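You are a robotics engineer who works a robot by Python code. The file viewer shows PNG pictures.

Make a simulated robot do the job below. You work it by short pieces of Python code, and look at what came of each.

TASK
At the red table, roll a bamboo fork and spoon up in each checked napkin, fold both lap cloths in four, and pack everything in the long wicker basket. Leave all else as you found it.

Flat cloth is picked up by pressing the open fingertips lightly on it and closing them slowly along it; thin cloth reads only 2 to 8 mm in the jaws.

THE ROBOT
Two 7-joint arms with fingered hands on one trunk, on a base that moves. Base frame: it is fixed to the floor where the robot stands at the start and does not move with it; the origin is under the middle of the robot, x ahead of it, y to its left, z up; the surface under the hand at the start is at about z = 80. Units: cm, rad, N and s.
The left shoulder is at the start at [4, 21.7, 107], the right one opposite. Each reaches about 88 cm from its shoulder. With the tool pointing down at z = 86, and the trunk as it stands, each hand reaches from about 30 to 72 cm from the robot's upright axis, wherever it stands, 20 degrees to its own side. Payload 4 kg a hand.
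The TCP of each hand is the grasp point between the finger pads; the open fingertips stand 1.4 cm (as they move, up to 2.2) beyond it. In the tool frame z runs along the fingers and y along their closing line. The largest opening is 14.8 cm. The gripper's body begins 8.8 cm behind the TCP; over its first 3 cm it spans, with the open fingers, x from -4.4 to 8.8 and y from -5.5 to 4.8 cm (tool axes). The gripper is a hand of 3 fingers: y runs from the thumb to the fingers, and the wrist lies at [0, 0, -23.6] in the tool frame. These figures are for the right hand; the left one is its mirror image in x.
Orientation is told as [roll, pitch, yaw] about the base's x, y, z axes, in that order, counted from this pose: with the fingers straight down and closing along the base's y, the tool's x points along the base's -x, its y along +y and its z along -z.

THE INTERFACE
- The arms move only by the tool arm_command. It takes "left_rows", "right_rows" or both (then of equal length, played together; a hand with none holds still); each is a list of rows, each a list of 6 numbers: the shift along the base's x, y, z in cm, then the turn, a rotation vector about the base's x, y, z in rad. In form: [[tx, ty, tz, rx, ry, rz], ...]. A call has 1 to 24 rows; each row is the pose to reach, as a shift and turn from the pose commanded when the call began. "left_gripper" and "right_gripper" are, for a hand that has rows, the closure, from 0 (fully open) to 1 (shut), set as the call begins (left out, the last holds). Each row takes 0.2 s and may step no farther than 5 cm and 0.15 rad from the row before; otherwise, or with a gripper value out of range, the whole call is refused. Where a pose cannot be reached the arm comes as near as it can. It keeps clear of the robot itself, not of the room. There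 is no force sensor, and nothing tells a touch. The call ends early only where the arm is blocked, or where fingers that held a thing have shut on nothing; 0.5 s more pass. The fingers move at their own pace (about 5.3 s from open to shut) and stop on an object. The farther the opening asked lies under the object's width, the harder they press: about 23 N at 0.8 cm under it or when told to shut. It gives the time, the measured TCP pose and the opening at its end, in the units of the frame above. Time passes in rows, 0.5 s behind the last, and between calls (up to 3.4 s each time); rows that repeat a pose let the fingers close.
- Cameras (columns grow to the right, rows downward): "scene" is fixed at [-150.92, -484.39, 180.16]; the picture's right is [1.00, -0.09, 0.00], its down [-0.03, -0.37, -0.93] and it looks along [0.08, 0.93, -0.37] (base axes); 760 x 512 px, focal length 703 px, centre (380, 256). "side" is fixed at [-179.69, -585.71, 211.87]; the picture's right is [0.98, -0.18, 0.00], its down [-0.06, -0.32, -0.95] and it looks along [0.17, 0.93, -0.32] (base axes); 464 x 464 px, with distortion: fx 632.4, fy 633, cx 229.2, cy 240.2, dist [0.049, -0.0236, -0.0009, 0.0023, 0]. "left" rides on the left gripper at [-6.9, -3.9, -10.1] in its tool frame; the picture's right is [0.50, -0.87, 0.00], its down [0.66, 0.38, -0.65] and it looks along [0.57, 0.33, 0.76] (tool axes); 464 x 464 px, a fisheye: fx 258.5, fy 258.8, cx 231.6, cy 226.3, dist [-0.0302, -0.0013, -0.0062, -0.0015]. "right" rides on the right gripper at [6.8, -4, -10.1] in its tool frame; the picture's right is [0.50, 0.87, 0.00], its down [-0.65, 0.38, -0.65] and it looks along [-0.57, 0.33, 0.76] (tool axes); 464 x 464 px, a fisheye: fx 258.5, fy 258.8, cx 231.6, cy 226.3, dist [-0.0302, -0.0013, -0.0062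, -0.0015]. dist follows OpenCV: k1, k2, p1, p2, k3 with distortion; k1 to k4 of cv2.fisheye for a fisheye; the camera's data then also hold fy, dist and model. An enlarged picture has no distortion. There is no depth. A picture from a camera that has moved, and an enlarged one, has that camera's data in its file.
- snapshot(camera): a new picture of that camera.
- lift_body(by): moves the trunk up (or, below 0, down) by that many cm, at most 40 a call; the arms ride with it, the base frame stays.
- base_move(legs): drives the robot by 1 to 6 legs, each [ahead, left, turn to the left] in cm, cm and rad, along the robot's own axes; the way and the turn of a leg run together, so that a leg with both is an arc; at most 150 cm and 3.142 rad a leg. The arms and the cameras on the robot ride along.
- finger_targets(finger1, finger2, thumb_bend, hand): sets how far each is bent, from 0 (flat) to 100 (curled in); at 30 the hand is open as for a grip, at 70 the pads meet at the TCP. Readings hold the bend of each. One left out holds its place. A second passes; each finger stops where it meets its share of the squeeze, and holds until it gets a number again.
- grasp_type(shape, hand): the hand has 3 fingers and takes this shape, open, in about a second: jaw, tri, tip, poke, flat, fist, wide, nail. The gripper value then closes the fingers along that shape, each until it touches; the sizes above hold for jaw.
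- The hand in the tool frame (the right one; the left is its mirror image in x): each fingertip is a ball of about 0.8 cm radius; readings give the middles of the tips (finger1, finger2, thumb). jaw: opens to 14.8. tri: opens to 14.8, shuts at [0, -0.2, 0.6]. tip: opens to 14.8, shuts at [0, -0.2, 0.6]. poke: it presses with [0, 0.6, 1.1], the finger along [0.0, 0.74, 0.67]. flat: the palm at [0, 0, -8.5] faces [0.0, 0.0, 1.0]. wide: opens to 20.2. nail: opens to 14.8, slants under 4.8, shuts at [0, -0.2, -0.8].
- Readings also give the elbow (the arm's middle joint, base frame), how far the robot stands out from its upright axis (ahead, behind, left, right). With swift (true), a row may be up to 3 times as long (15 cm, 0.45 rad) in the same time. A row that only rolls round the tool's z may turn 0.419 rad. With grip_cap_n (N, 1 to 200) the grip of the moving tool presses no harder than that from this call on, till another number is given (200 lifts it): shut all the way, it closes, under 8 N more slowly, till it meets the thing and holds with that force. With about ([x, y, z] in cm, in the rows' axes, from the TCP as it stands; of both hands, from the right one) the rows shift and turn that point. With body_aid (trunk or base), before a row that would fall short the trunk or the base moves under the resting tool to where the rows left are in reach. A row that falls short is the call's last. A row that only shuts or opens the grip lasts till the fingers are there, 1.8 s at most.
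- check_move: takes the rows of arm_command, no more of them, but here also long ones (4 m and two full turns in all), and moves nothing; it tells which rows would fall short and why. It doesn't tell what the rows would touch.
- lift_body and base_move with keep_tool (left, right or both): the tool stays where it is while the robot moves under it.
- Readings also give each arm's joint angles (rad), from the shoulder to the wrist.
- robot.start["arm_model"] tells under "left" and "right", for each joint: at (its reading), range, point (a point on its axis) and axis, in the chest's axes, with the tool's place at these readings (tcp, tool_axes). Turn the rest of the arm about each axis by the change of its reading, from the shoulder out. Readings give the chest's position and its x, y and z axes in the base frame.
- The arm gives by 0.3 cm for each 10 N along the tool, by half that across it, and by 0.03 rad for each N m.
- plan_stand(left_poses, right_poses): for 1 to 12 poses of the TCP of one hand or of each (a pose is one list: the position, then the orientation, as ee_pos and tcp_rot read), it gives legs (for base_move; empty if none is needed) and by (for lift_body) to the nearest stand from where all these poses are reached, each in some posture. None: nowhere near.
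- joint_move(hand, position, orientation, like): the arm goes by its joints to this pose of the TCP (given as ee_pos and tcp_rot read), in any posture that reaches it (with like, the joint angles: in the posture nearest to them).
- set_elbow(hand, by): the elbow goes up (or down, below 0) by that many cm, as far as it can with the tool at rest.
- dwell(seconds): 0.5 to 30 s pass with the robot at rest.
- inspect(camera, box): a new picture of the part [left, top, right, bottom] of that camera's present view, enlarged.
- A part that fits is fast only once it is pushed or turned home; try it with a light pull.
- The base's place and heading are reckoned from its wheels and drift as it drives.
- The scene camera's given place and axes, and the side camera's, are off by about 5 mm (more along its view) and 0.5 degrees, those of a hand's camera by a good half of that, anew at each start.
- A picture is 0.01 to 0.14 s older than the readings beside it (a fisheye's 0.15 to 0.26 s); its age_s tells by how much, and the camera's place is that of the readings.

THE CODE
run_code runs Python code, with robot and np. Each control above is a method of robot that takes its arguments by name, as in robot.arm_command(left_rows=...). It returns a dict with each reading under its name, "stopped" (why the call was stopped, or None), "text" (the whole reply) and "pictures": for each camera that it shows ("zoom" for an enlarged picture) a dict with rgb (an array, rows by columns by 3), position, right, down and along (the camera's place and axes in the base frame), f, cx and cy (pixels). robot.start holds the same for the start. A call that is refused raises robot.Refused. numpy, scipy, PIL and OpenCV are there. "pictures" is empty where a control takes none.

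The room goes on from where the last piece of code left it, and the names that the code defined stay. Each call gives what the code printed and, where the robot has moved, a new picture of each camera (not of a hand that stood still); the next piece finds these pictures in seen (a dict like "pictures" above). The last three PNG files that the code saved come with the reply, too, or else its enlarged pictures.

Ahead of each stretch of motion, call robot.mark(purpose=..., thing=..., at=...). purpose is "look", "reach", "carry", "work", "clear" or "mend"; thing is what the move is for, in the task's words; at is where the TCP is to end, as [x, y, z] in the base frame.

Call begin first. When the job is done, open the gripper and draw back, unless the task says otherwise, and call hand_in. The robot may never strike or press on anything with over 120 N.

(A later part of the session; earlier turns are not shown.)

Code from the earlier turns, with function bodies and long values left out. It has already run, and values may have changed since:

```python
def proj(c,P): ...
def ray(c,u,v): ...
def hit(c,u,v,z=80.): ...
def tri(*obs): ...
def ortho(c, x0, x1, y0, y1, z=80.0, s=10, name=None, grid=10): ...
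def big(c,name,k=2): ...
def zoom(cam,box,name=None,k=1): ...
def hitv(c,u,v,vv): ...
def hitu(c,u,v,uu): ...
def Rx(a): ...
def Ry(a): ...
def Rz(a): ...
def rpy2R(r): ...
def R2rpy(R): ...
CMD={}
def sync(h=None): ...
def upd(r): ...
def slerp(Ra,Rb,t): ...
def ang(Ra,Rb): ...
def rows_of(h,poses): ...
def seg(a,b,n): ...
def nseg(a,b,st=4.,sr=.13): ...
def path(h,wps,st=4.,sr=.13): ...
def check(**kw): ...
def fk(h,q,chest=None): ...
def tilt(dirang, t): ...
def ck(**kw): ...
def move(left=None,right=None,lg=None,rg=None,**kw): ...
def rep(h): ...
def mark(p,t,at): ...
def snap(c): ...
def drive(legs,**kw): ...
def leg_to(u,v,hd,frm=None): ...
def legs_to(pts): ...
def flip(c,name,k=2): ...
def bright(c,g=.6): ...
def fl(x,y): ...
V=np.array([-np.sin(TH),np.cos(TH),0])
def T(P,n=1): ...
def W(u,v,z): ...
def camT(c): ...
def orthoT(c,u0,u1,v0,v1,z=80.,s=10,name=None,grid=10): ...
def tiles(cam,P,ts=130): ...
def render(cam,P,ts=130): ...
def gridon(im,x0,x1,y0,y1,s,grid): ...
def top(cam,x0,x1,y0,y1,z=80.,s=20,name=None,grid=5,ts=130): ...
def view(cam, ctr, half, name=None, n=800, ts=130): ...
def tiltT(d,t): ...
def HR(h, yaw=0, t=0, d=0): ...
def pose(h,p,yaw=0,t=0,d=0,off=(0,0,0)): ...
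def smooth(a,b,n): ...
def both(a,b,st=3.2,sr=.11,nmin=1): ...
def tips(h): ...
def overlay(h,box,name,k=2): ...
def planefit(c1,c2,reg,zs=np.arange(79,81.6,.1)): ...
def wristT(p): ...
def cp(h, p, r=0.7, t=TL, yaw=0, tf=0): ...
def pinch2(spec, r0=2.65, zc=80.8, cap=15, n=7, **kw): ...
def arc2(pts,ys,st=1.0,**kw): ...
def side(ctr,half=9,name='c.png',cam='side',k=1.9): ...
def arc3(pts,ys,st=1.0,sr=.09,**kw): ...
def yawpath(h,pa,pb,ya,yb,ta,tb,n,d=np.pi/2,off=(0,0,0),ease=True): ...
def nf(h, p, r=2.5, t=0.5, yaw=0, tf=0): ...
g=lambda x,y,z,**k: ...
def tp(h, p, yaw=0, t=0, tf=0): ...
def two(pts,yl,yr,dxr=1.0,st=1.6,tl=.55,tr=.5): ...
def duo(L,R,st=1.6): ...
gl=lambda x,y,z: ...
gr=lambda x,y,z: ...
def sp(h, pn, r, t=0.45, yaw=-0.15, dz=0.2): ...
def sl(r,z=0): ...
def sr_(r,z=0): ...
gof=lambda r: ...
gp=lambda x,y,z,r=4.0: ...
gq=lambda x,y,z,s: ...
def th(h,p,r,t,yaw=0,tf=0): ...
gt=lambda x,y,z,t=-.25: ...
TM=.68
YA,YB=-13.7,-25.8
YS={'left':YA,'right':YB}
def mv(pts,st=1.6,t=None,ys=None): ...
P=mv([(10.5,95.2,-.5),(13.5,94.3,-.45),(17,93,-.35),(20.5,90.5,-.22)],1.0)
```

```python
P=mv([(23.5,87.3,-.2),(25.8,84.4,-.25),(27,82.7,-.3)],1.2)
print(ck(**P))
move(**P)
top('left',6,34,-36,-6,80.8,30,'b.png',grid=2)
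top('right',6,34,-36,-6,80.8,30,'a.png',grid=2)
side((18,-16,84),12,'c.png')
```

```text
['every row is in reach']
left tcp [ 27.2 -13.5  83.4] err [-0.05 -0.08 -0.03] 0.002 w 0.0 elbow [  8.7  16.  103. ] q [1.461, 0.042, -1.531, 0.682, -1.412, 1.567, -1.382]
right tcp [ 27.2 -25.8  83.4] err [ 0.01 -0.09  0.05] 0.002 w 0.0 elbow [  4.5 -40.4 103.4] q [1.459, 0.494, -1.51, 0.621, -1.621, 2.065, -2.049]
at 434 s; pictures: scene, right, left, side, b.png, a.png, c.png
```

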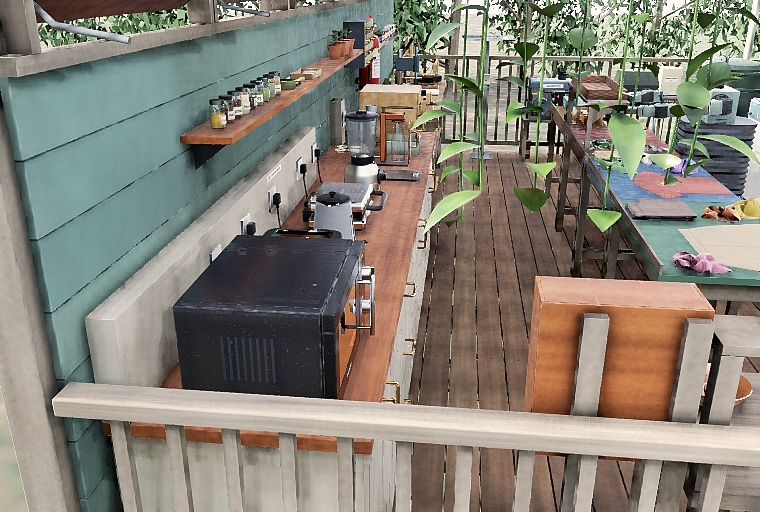

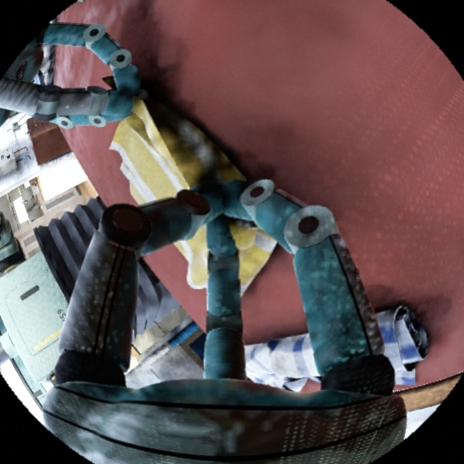

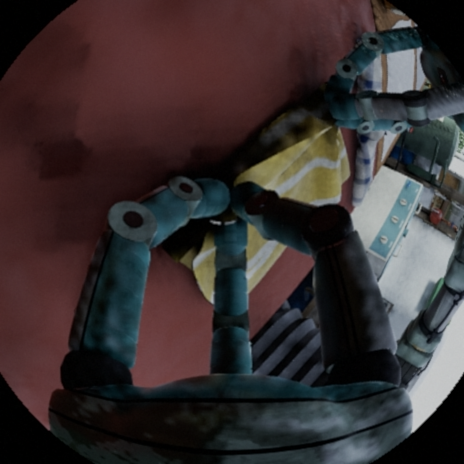

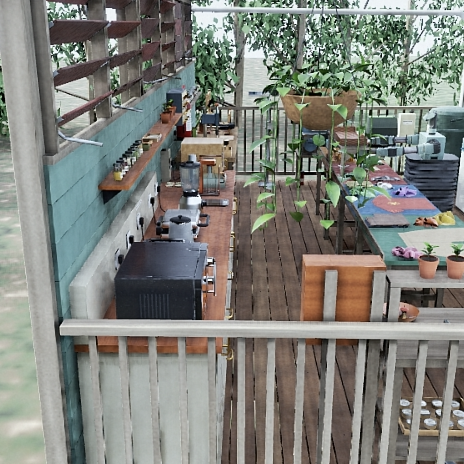

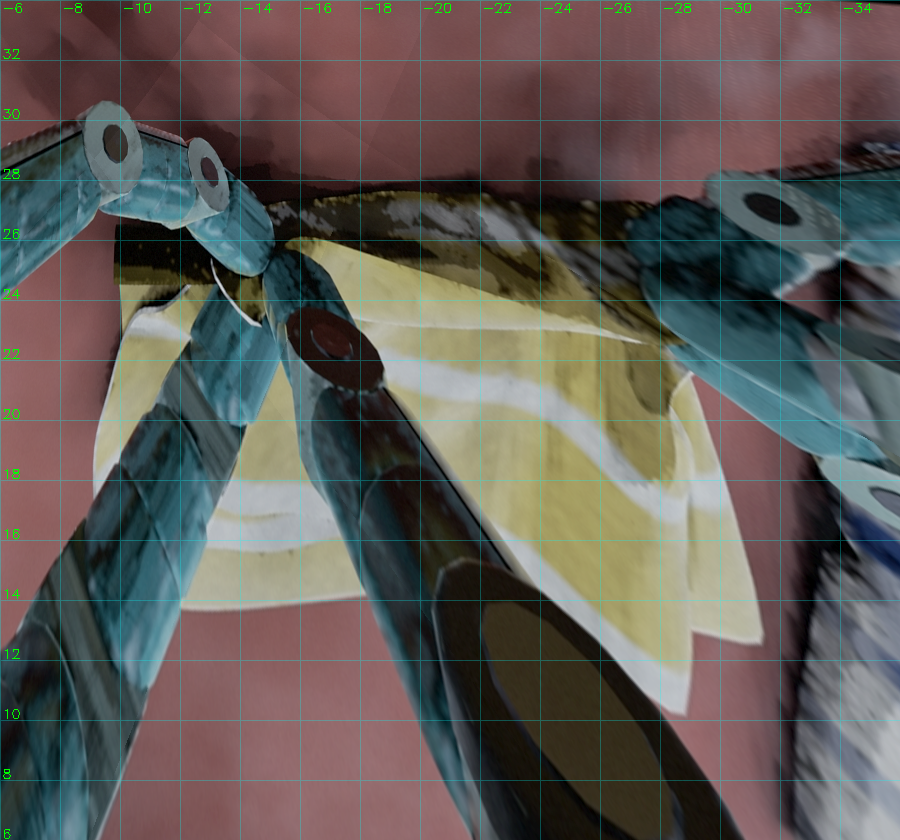

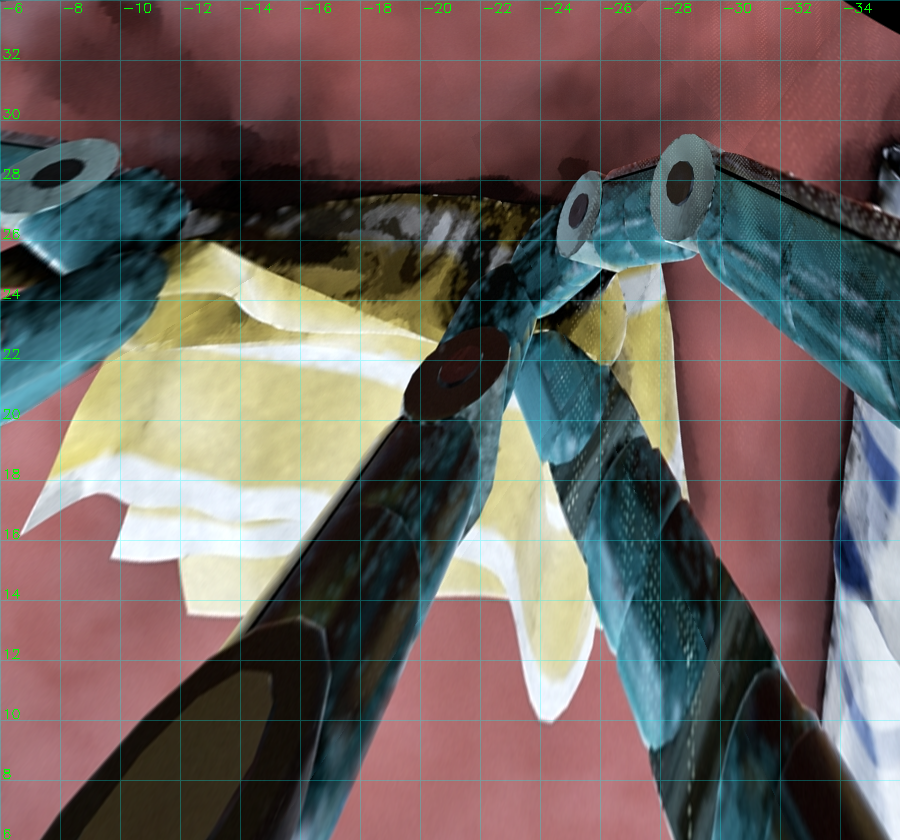

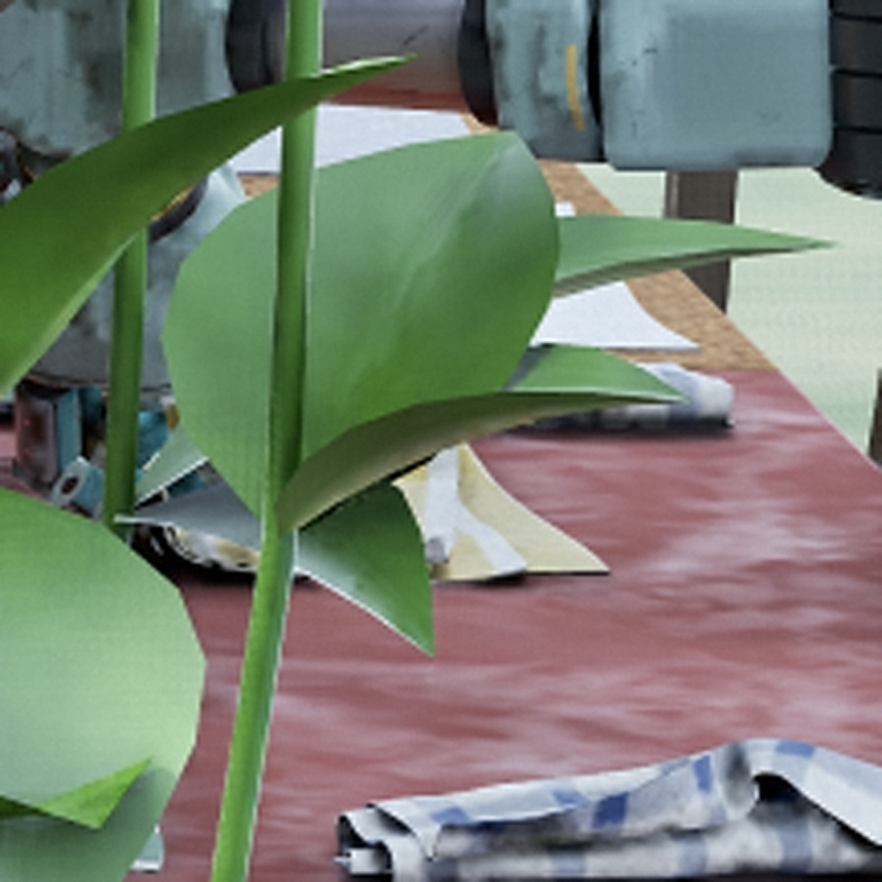

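```python
mark('clear','yellow lap cloth',W(22,-19,90))
P={}
for h,y in YS.items():
    s=1 if h=='left' else -1
    P[h]=[cp(h,(27-.15*i,y,82.7-.05*i),.8+.3*i,t=TM,tf=-.3+.03*i) for i in range(1,6)]
    b=cp(h,(25,y+s*1.5,86),2.5,t=TM,tf=0)
    P[h]+=seg(P[h][-1],b,4)+seg(b,cp(h,(22.5,y+s*2.5,90),2.5,t=.6,tf=.1),3)
move(**P,lg=gof(3.0),rg=gof(3.0))
top('left',6,34,-36,-6,81,30,'b.png',grid=2)
top('right',6,34,-36,-6,81,30,'a.png',grid=2)
side((20,-16,84),12,'c.png')
```

```text
left tcp [ 22.4 -11.8  91.1] err [-0.04 -0.14 -0.06] 0.004 w 4.62 elbow [  8.   26.7 109.3] q [1.637, 0.335, -1.555, 1.536, -1.703, 1.194, -0.74]
right tcp [ 22.3 -27.5  91.3] err [ 0.03 -0.09  0.07] 0.004 w 4.56 elbow [ -4.6 -52.6 105.4] q [1.475, 0.911, -1.288, 1.504, -1.674, 1.644, -1.543]
at 437 s; pictures: scene, right, left, side, b.png, a.png, c.png
```

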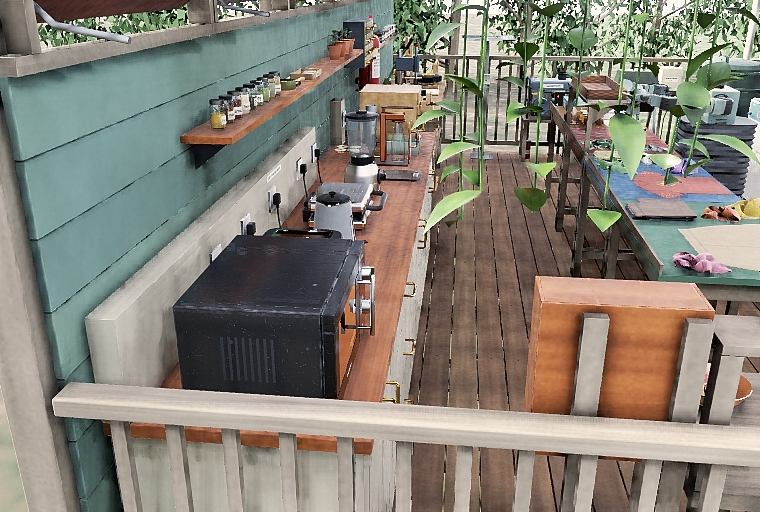

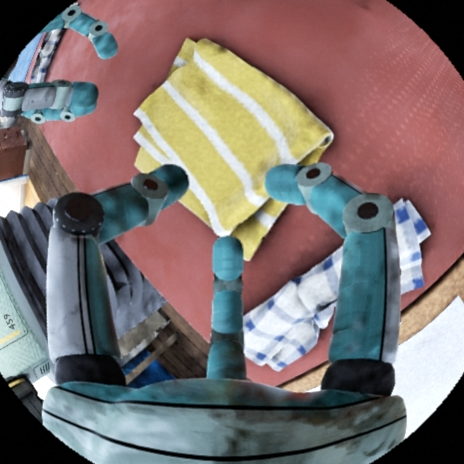

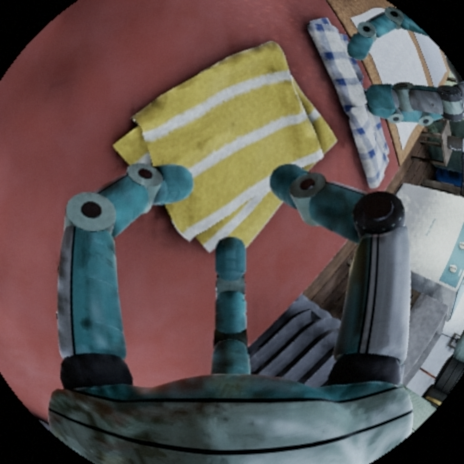

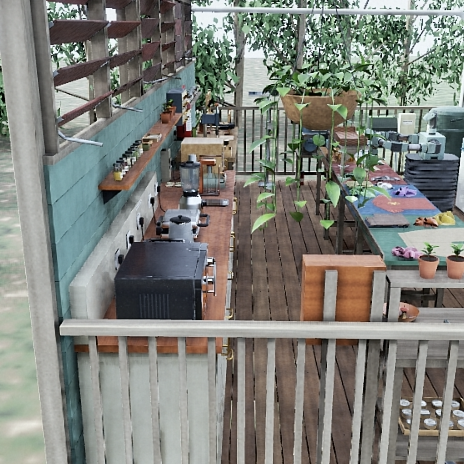

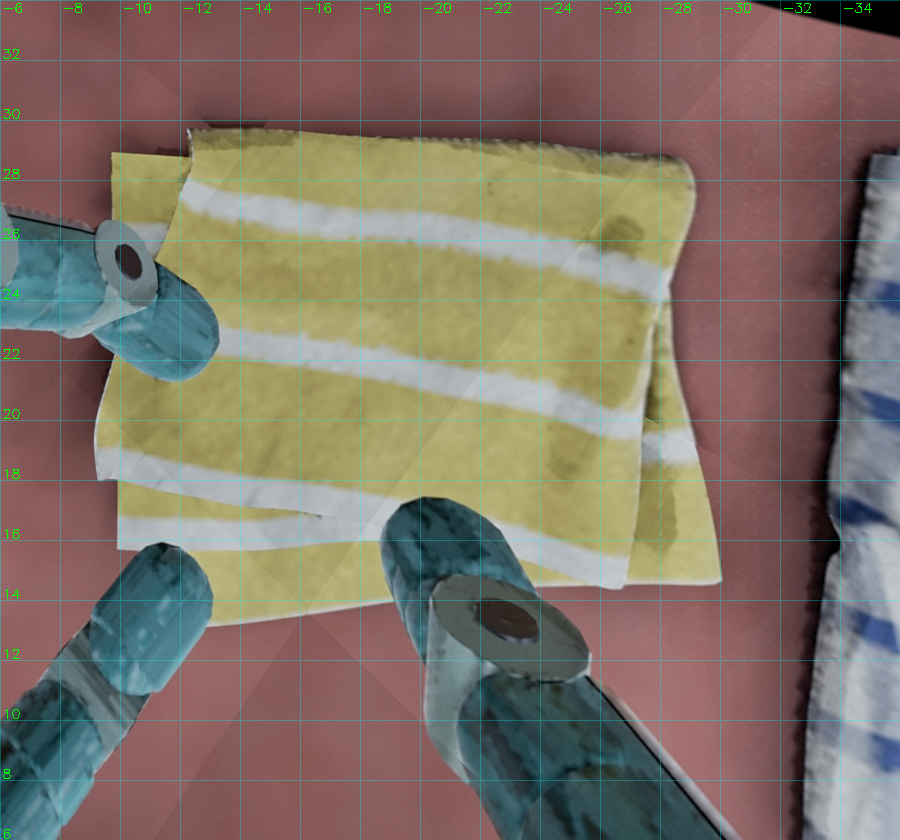

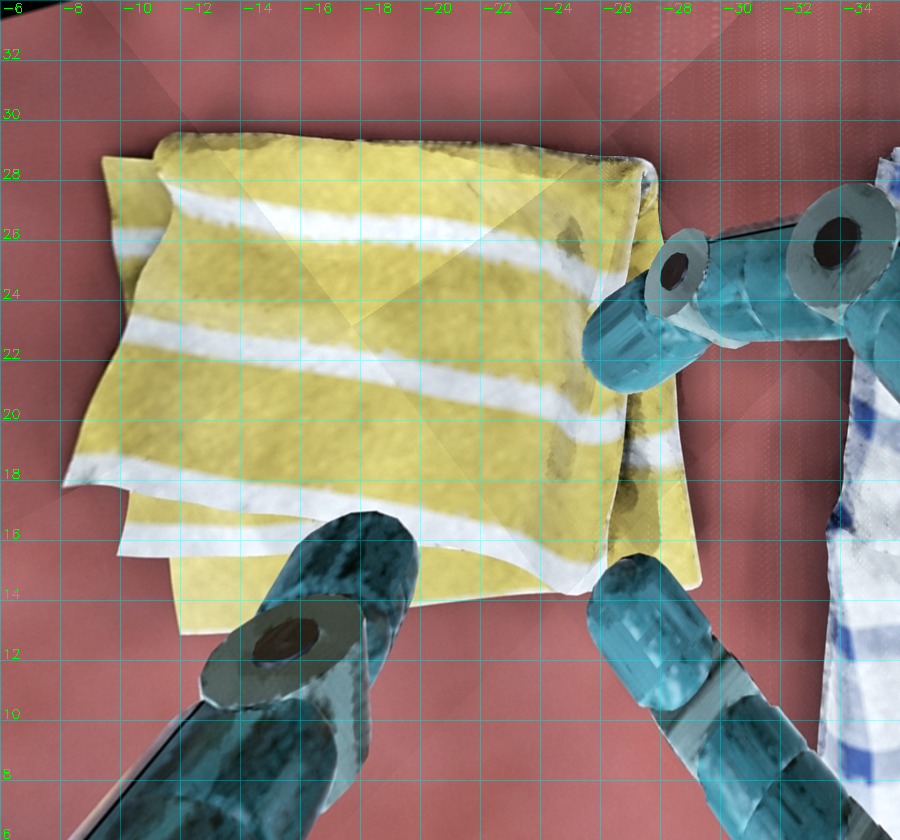

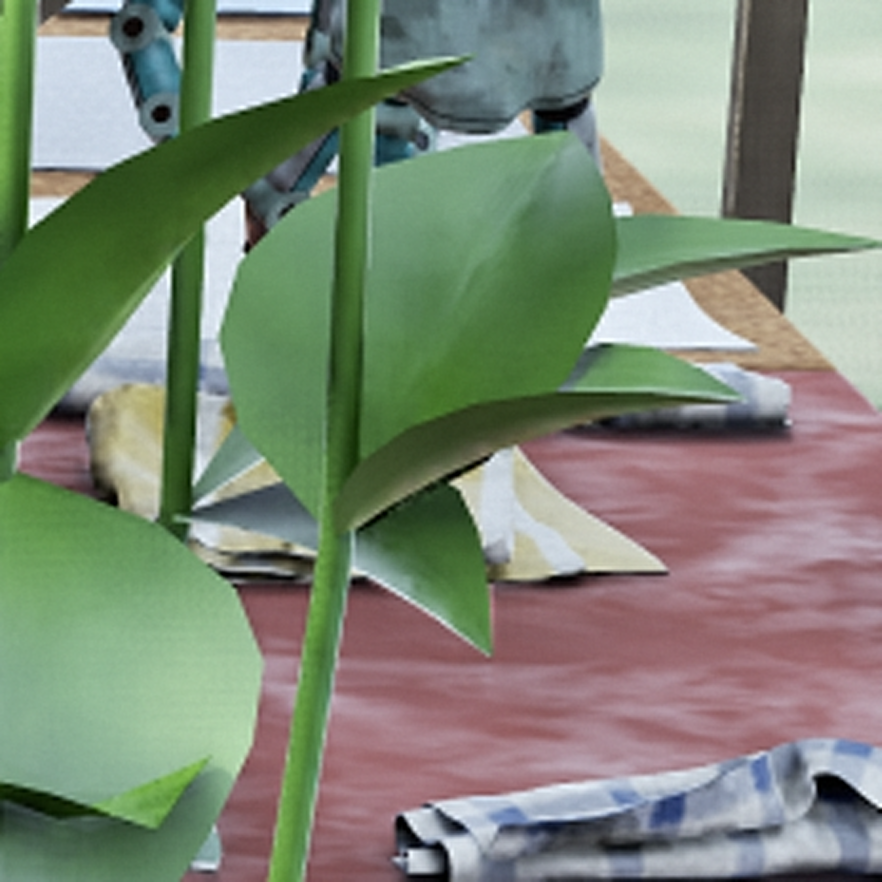

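```python
mark('mend','yellow lap cloth',W(24,-14,82))
RQ=6.25
def pin(z): return nf('right',(15.6,-29.0,z),RQ,.5,.157,.018)
def rl(x,y,z): return cp('left',(x-2.17,y,z),2.5,t=.7)
pr=smooth(CMD['right'],pin(83.6),7)+[pin(82.3),pin(81.4),pin(80.95)]
pl=smooth(CMD['left'],rl(27.3,-13.4,85.2),7)+[rl(27.4,-13.4,84.4)]*3
print(ck(left=pl,right=pr),wristT(pl[-1]),wristT(pr[-1]))
move(left=pl,right=pr,lg=gof(2.5),rg=gof(RQ))
print(np.round(tips('left'),2),np.round(tips('right'),2))
top('left',6,34,-36,-6,81,30,'b.png',grid=2)
VR=view('right',(24,-15,82),8,'a.png')
```

```text
['every row is in reach'] [ 25.2   1.2 103.7] [ 21.9 -37.  103.8]
left tcp [ 25.2 -13.8  85.6] err [-0.03 -0.17 -0.03] 0.005 w 3.48 elbow [  8.5  23.9 103.8] q [1.478, 0.258, -1.51, 1.286, -1.588, 1.159, -0.956]
right tcp [ 20.4 -25.6  83.2] err [ 0.06 -0.11  0.11] 0.006 w 10.58 elbow [ -2.7 -50.6 103.1] q [1.407, 0.833, -1.395, 1.491, -1.738, 1.653, -1.646]
[[ 27.36 -13.24  84.32]
 [ 23.   -13.31  84.4 ]
 [ 25.27 -16.12  86.74]] [[ 26.26 -27.15  81.27]
 [ 15.51 -28.96  81.07]
 [ 19.49 -19.9   85.68]]
at 439 s; pictures: scene, right, left, side, b.png, a.png
```

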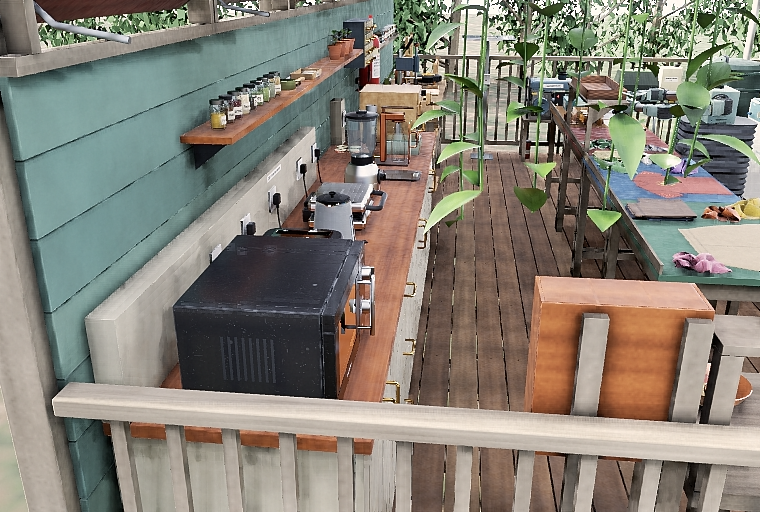

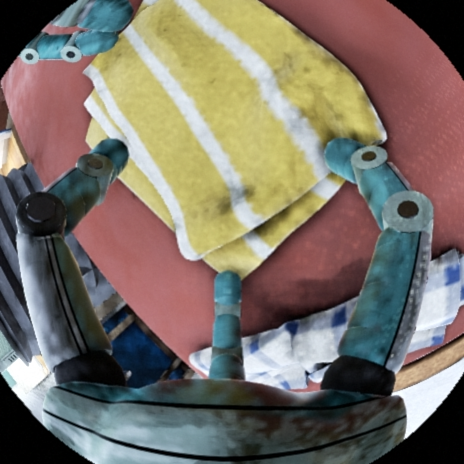

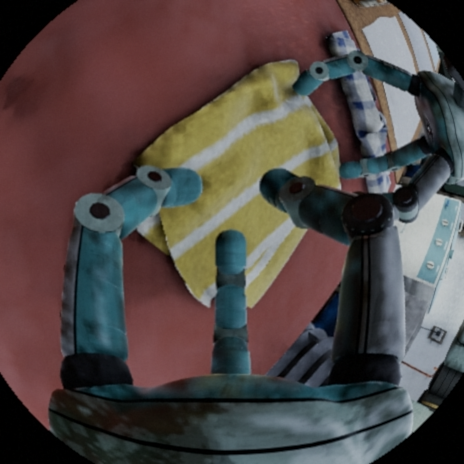

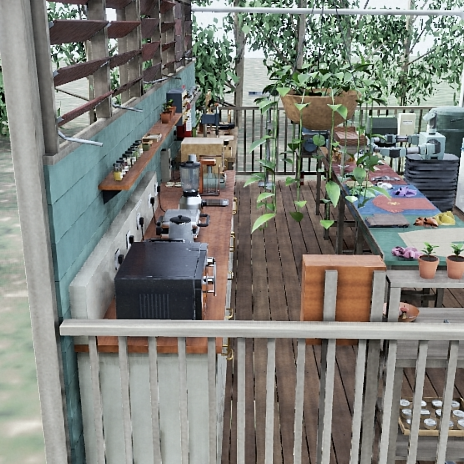

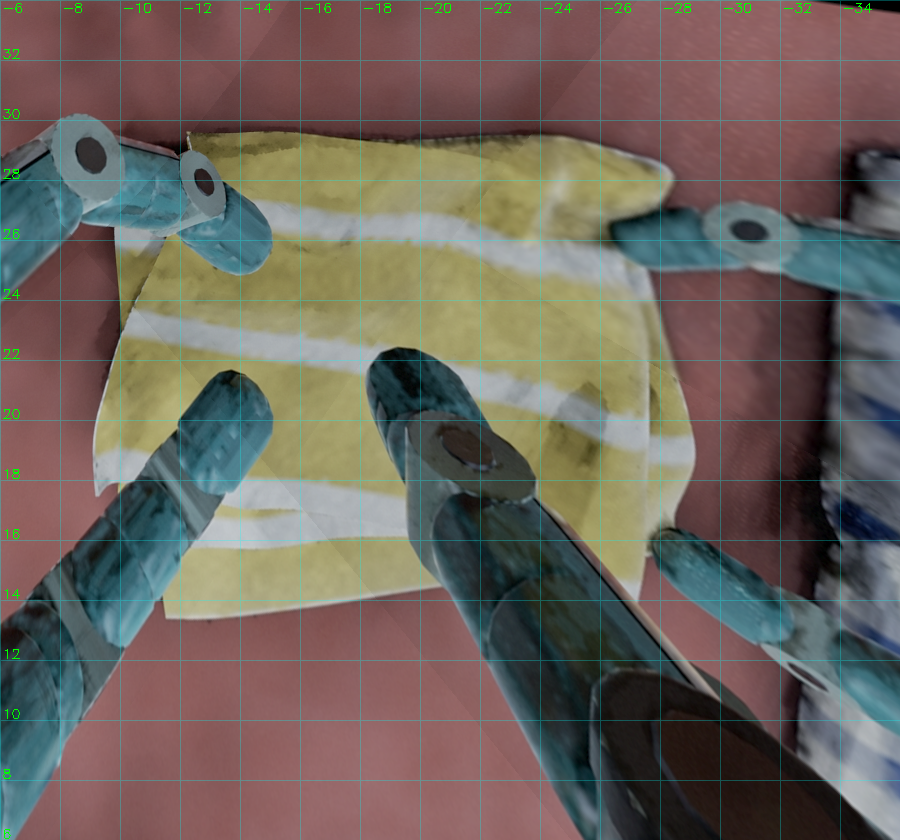

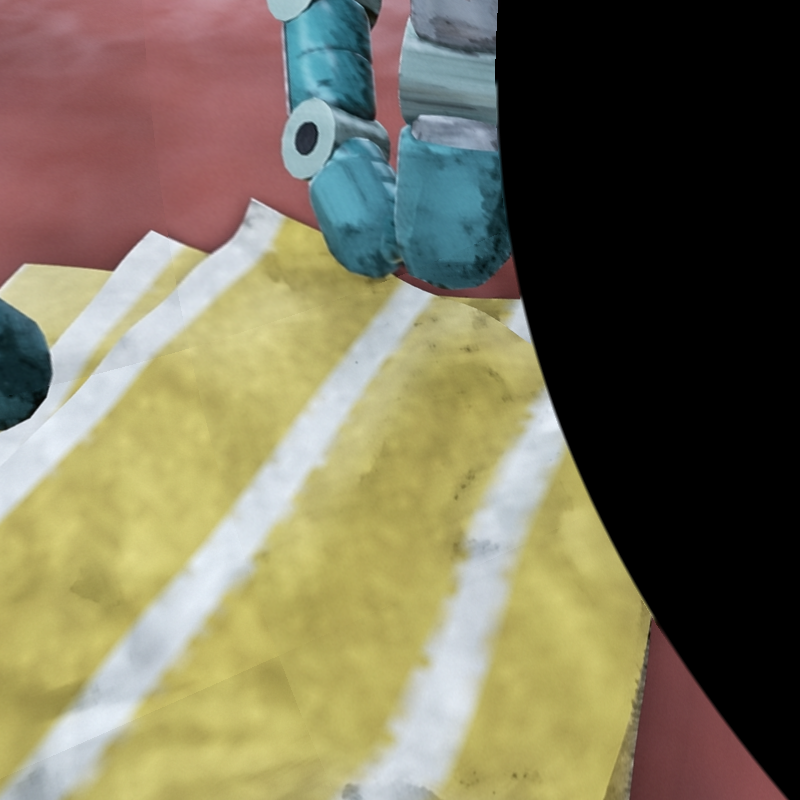

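```python
pl=[rl(27.6,-13.6,83.2),rl(27.7,-13.6,82.3),rl(27.6,-13.6,81.8)]+seg(rl(27.6,-13.6,81.8),rl(23.9,-14.1,81.65),6)
move(left=pl)
print(np.round(tips('left'),2))
top('left',6,34,-36,-6,81,30,'b.png',grid=2)
VR=view('right',(21,-15,82),9,'a.png')
```

```text
left tcp [ 21.7 -14.5  82.9] err [-0.04 -0.17 -0.  ] 0.003 w 3.48 elbow [  8.1  25.2 102.1] q [1.433, 0.293, -1.539, 1.447, -1.67, 1.065, -0.792]
[[ 23.88 -13.93  81.61]
 [ 19.52 -14.    81.67]
 [ 21.78 -16.81  84.02]]
at 442 s; pictures: scene, right, left, side, b.png, a.png
```

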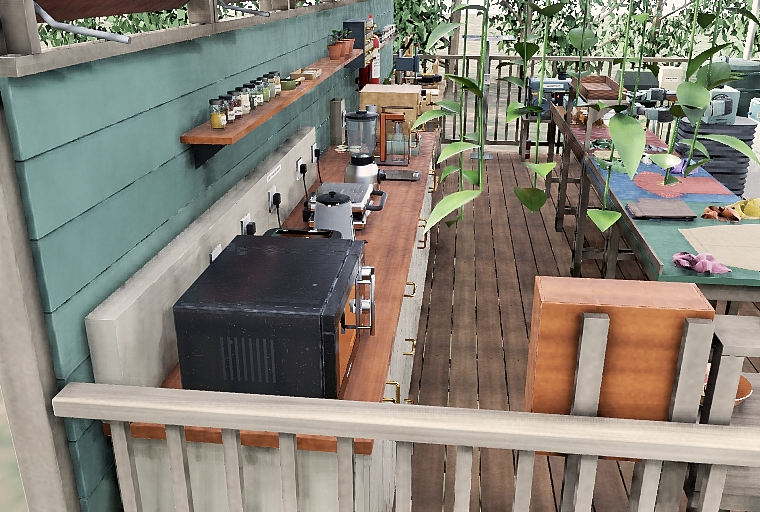

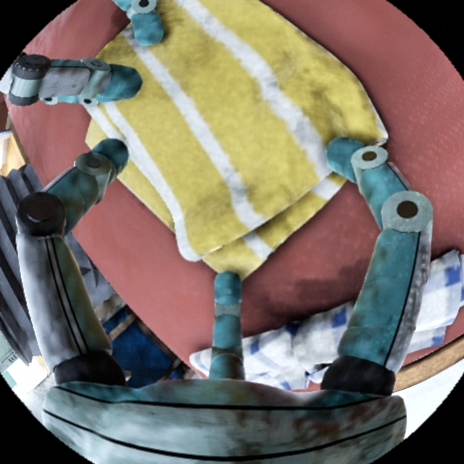

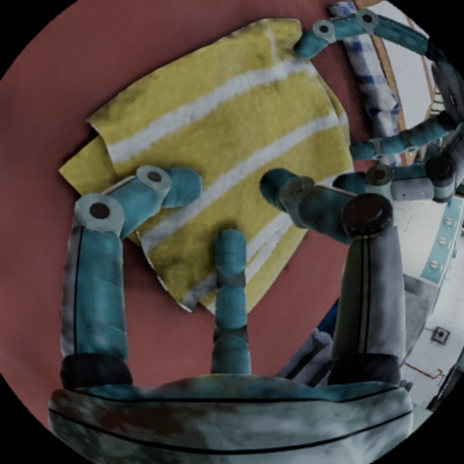

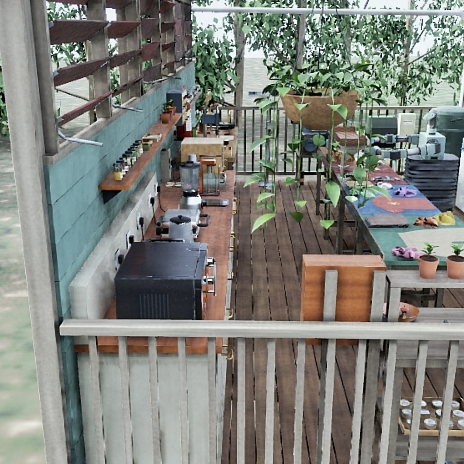

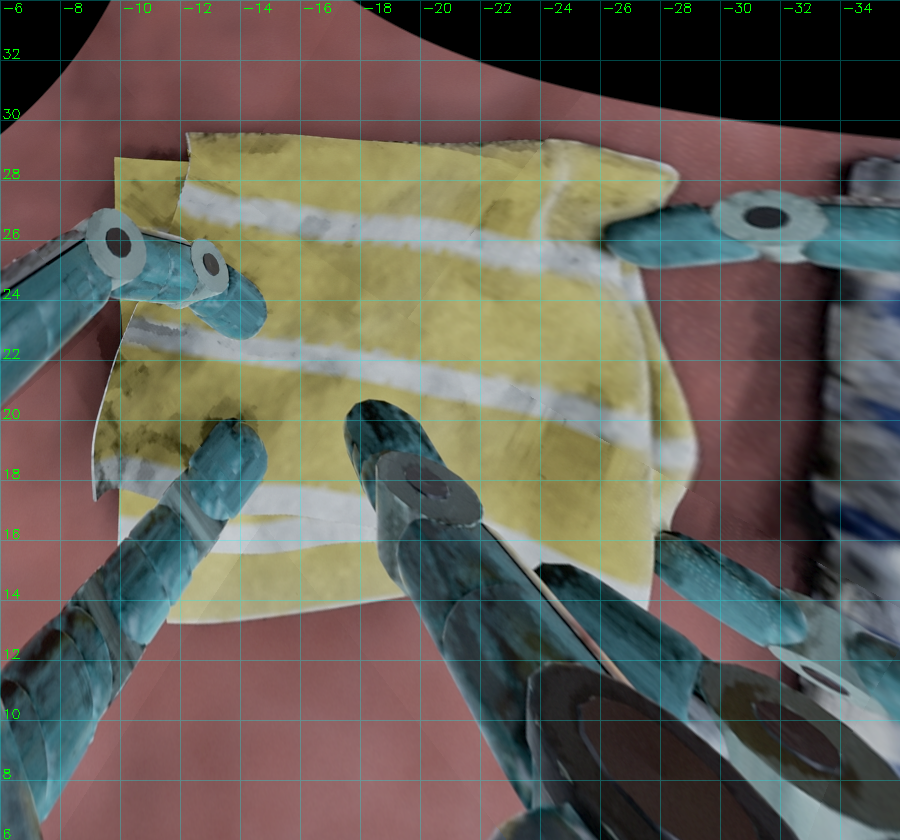

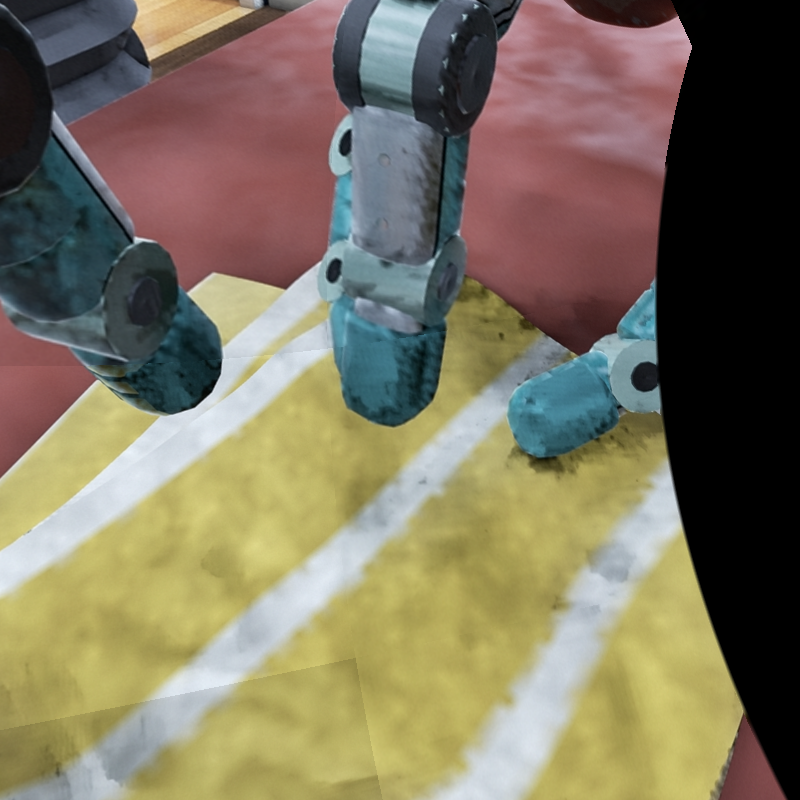

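```python
pl=[rl(23.9,-14.1,81.38)]+seg(rl(23.9,-14.1,81.38),rl(21.9,-14.9,81.38),4)
move(left=pl)
print(np.round(tips('left'),2))
top('left',6,34,-36,-6,81,30,'b.png',grid=2)
VR=view('right',(21,-15,82),9,'a.png')
```

```text
left tcp [ 19.8 -15.3  82.6] err [-0.07 -0.19 -0.03] 0.003 w 3.48 elbow [  8.1  25.4 102.4] q [1.445, 0.298, -1.576, 1.527, -1.696, 1.012, -0.686]
[[ 21.9  -14.71  81.31]
 [ 17.54 -14.78  81.37]
 [ 19.81 -17.59  83.72]]
at 443 s; pictures: scene, left, side, b.png, a.png
```

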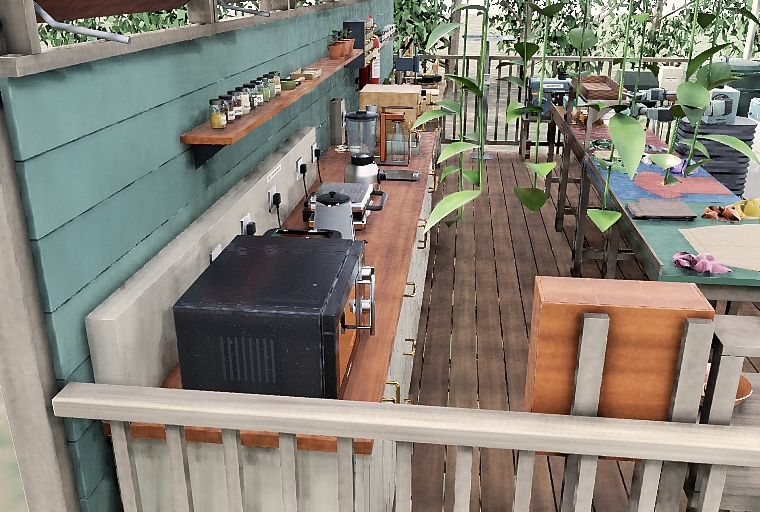

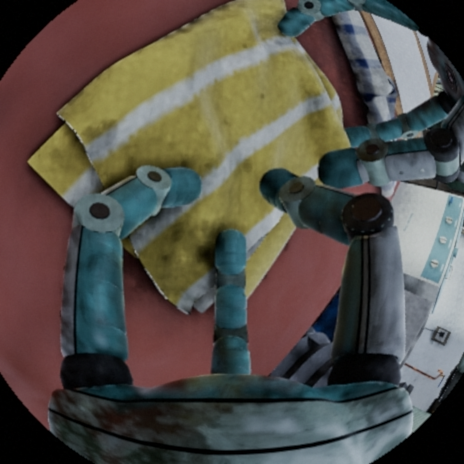

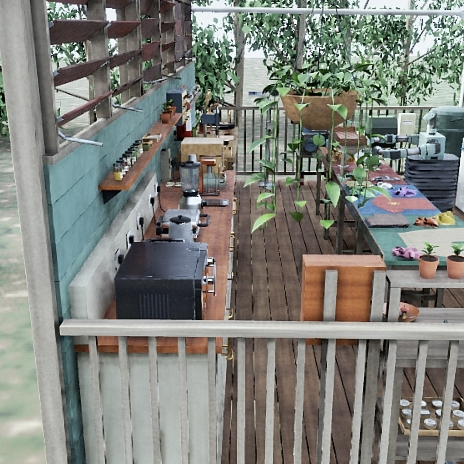

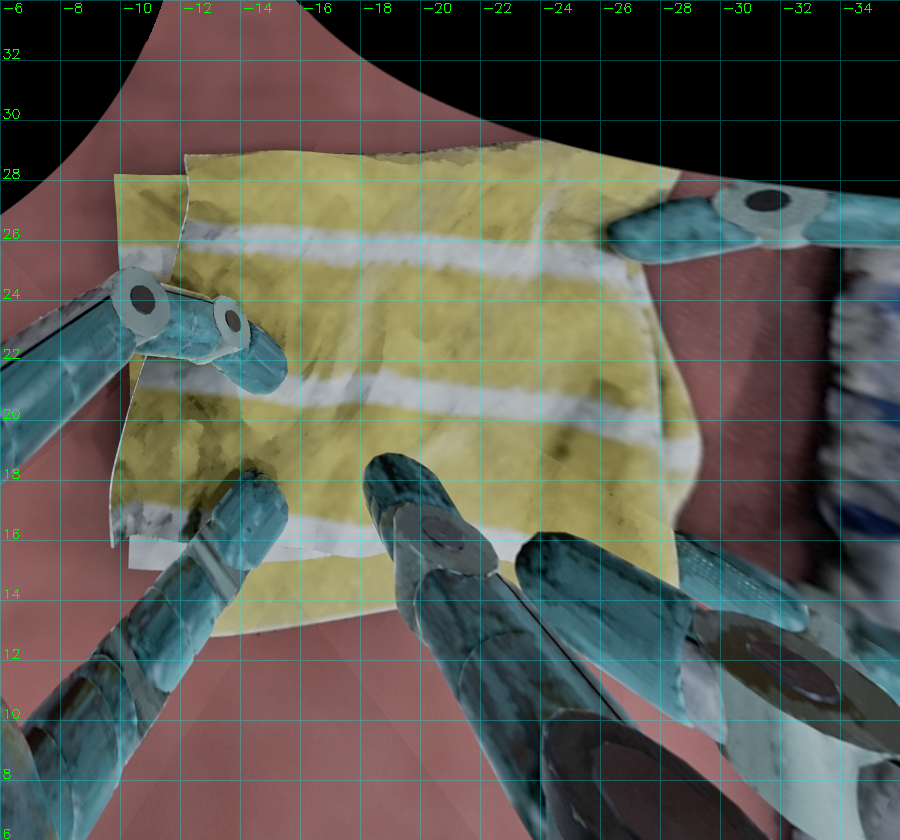

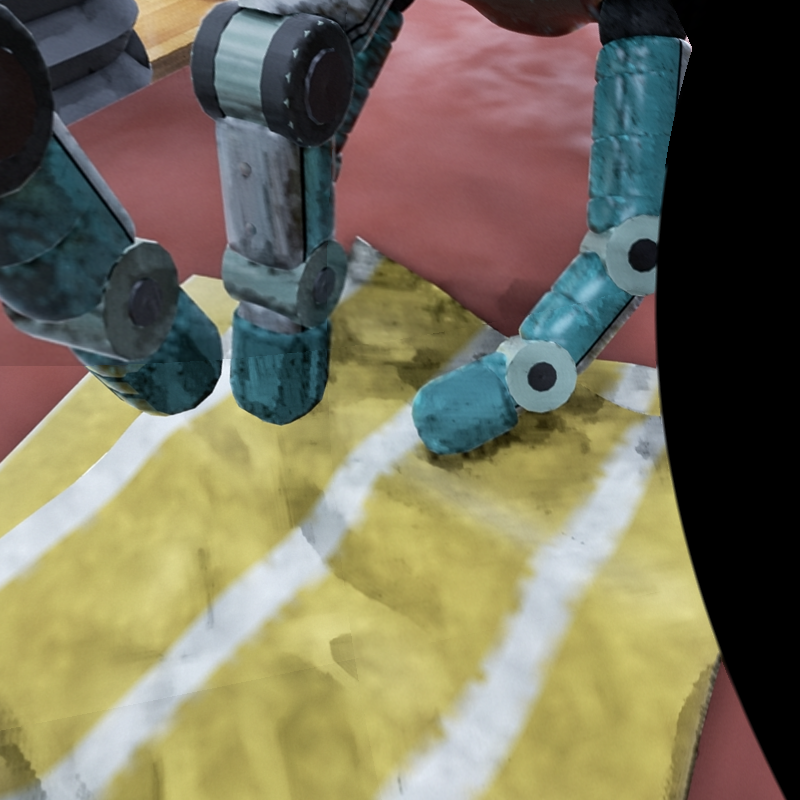

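```python
pl=seg(CMD['left'],rl(19.6,-15.5,81.36),4)
move(left=pl)
print(np.round(tips('left'),2))
top('left',6,34,-36,-6,81,30,'b.png',grid=2)
VR=view('right',(19,-15,82),9,'a.png')
side((18,-14,83),12,'c.png')
```

```text
left tcp [ 17.5 -15.9  82.6] err [-0.09 -0.19 -0.02] 0.003 w 3.48 elbow [  8.   25.7 102.5] q [1.449, 0.305, -1.59, 1.621, -1.759, 0.986, -0.567]
[[ 19.62 -15.31  81.3 ]
 [ 15.38 -15.36  81.41]
 [ 17.52 -18.19  83.71]]
at 445 s; pictures: scene, left, side, b.png, a.png, c.png
```

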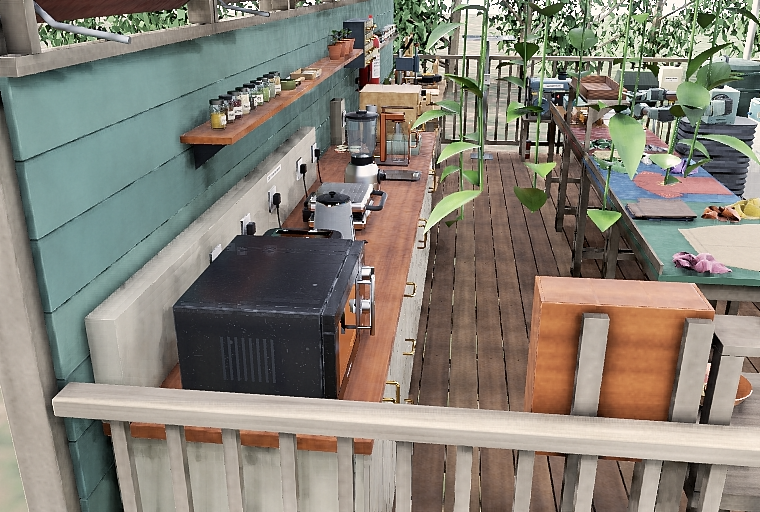

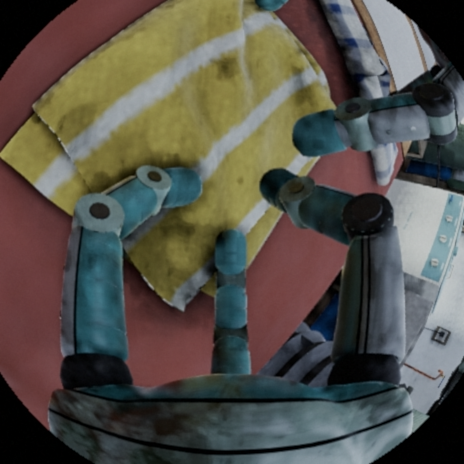

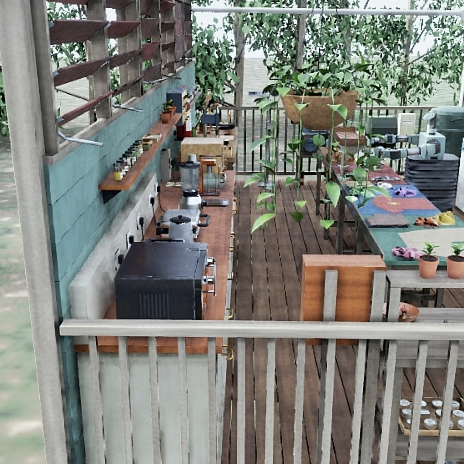

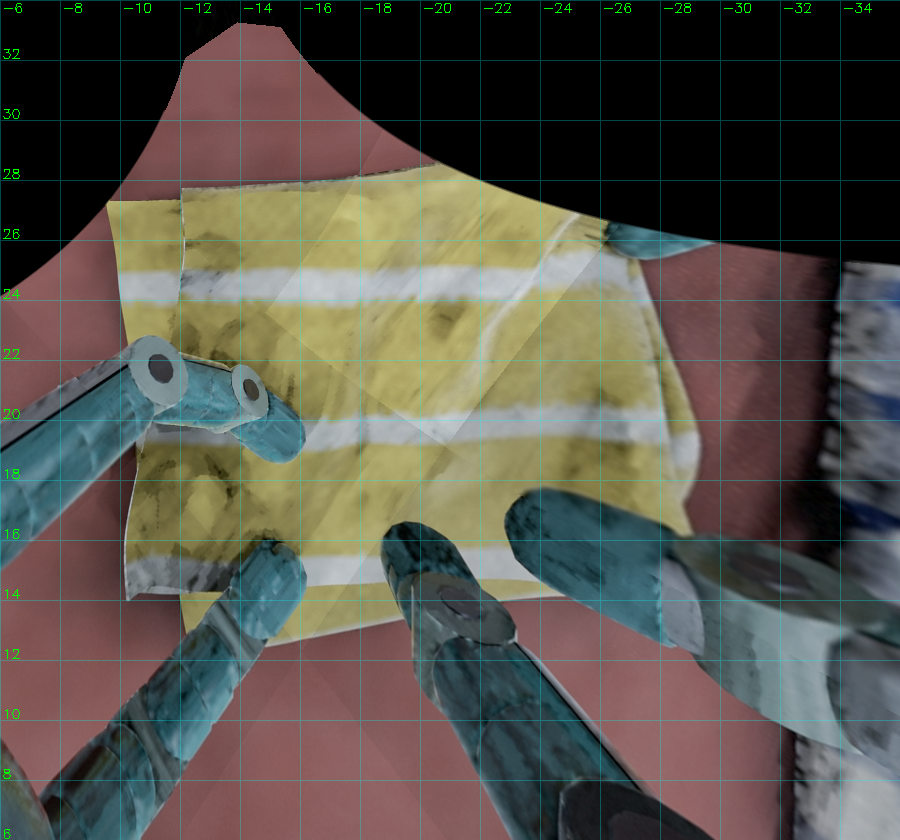

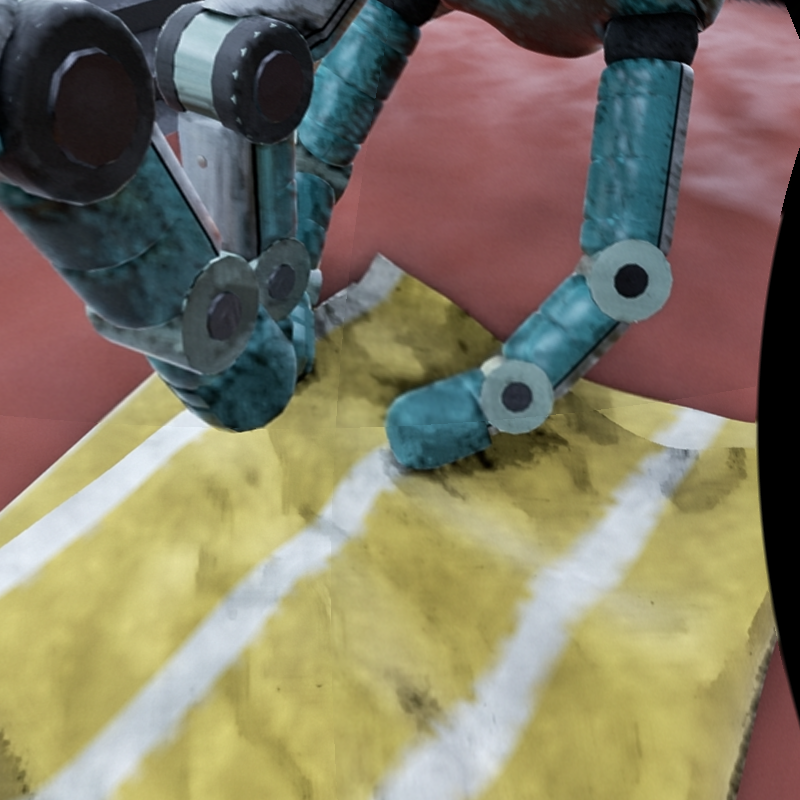

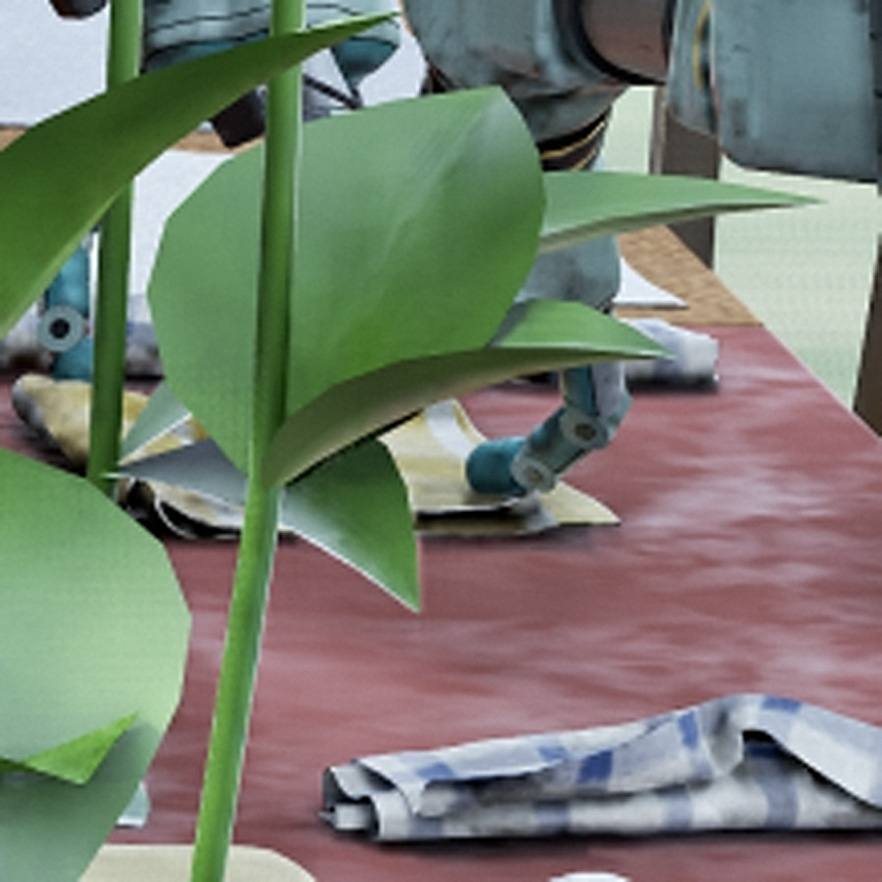

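```python
mark('clear','yellow lap cloth',W(18,-14,87))
a=CMD['left'];b=CMD['right']
pl=seg(a,(a[0]+[0,0,3.5]+V*1.0,a[1]),3);pr=seg(b,(b[0]+[0,0,3.5],b[1]),3)
move(left=pl,right=pr)
top('right',6,34,-36,-6,81,30,'a.png',grid=2)
top('left',6,34,-36,-6,81,30,'b.png',grid=2)
RG=3.3;TG=.75
A=cp('left',(33,28,87),RG,t=TG,yaw=.6);B=cp('right',(31,10.5,86.5),RG,t=TG,yaw=-.6)
mA=cp('left',(22,10,89.5),RG,t=.72,yaw=.3);mB=cp('right',(22,-10,89),RG,t=.62,yaw=-.25)
def bez(a,m,b,n):
    out=[]
    for i in range(1,n+1):
        s=i/n;s=.6*s+.4*(3*s*s-2*s**3)
        c=2*m[0]-.5*(a[0]+b[0])
        out.append(((1-s)**2*a[0]+2*s*(1-s)*c+s*s*b[0],slerp(a[1],m[1],2*s) if s<.5 else slerp(m[1],b[1],2*s-1)))
    return out
pl=bez(CMD['left'],mA,A,14);pr=bez(CMD['right'],mB,B,14)
print(ck(left=pl,right=pr))
for p,q in zip(pl[1::2],pr[1::2]): print(np.round(T(p[0]),1),np.round(wristT(p),1),np.round(T(q[0]),1),np.round(wristT(q),1))
```

```text
left tcp [ 17.4 -14.9  86.1] err [ 0.02 -0.19 -0.03] 0.003 w 3.54 elbow [  8.   26.7 104.6] q [1.506, 0.335, -1.562, 1.66, -1.726, 1.035, -0.565]
right tcp [ 20.4 -25.6  86.6] err [ 0.1  -0.13  0.03] 0.006 w 10.91 elbow [ -2.5 -50.7 104.8] q [1.471, 0.836, -1.391, 1.497, -1.731, 1.716, -1.642]
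['every row is in reach']
[17.9 -9.3 87.8] [ 16.9   5.9 105.8] [ 20.3 -22.4  87.9] [ 20.7 -34.3 108.3]
[19.  -2.1 89.5] [ 16.7  13.1 107.4] [ 20.5 -17.8  89.3] [ 19.6 -30.3 109.3]
[21.   5.5 90.7] [ 17.2  20.5 108.5] [ 21.4 -12.1  90.2] [ 18.9 -25.2 109.7]
[23.7 12.7 91.1] [ 18.3  27.4 108.8] [23.3 -5.8 90.5] [ 18.9 -19.3 109.4]
[27.  19.  90.7] [ 20.1  33.2 108.2] [25.9  0.6 90. ] [ 19.7 -13.  108.3]
[30.5 23.9 89.7] [ 22.3  37.7 107.1] [28.8  6.5 89.1] [ 21.   -7.  106.8]
[33.5 27.3 88.6] [ 24.4  40.6 105.8] [31.5 11.2 88.1] [ 22.4  -2.1 105.3]
at 446 s; pictures: scene, right, left, side, a.png, b.png
```

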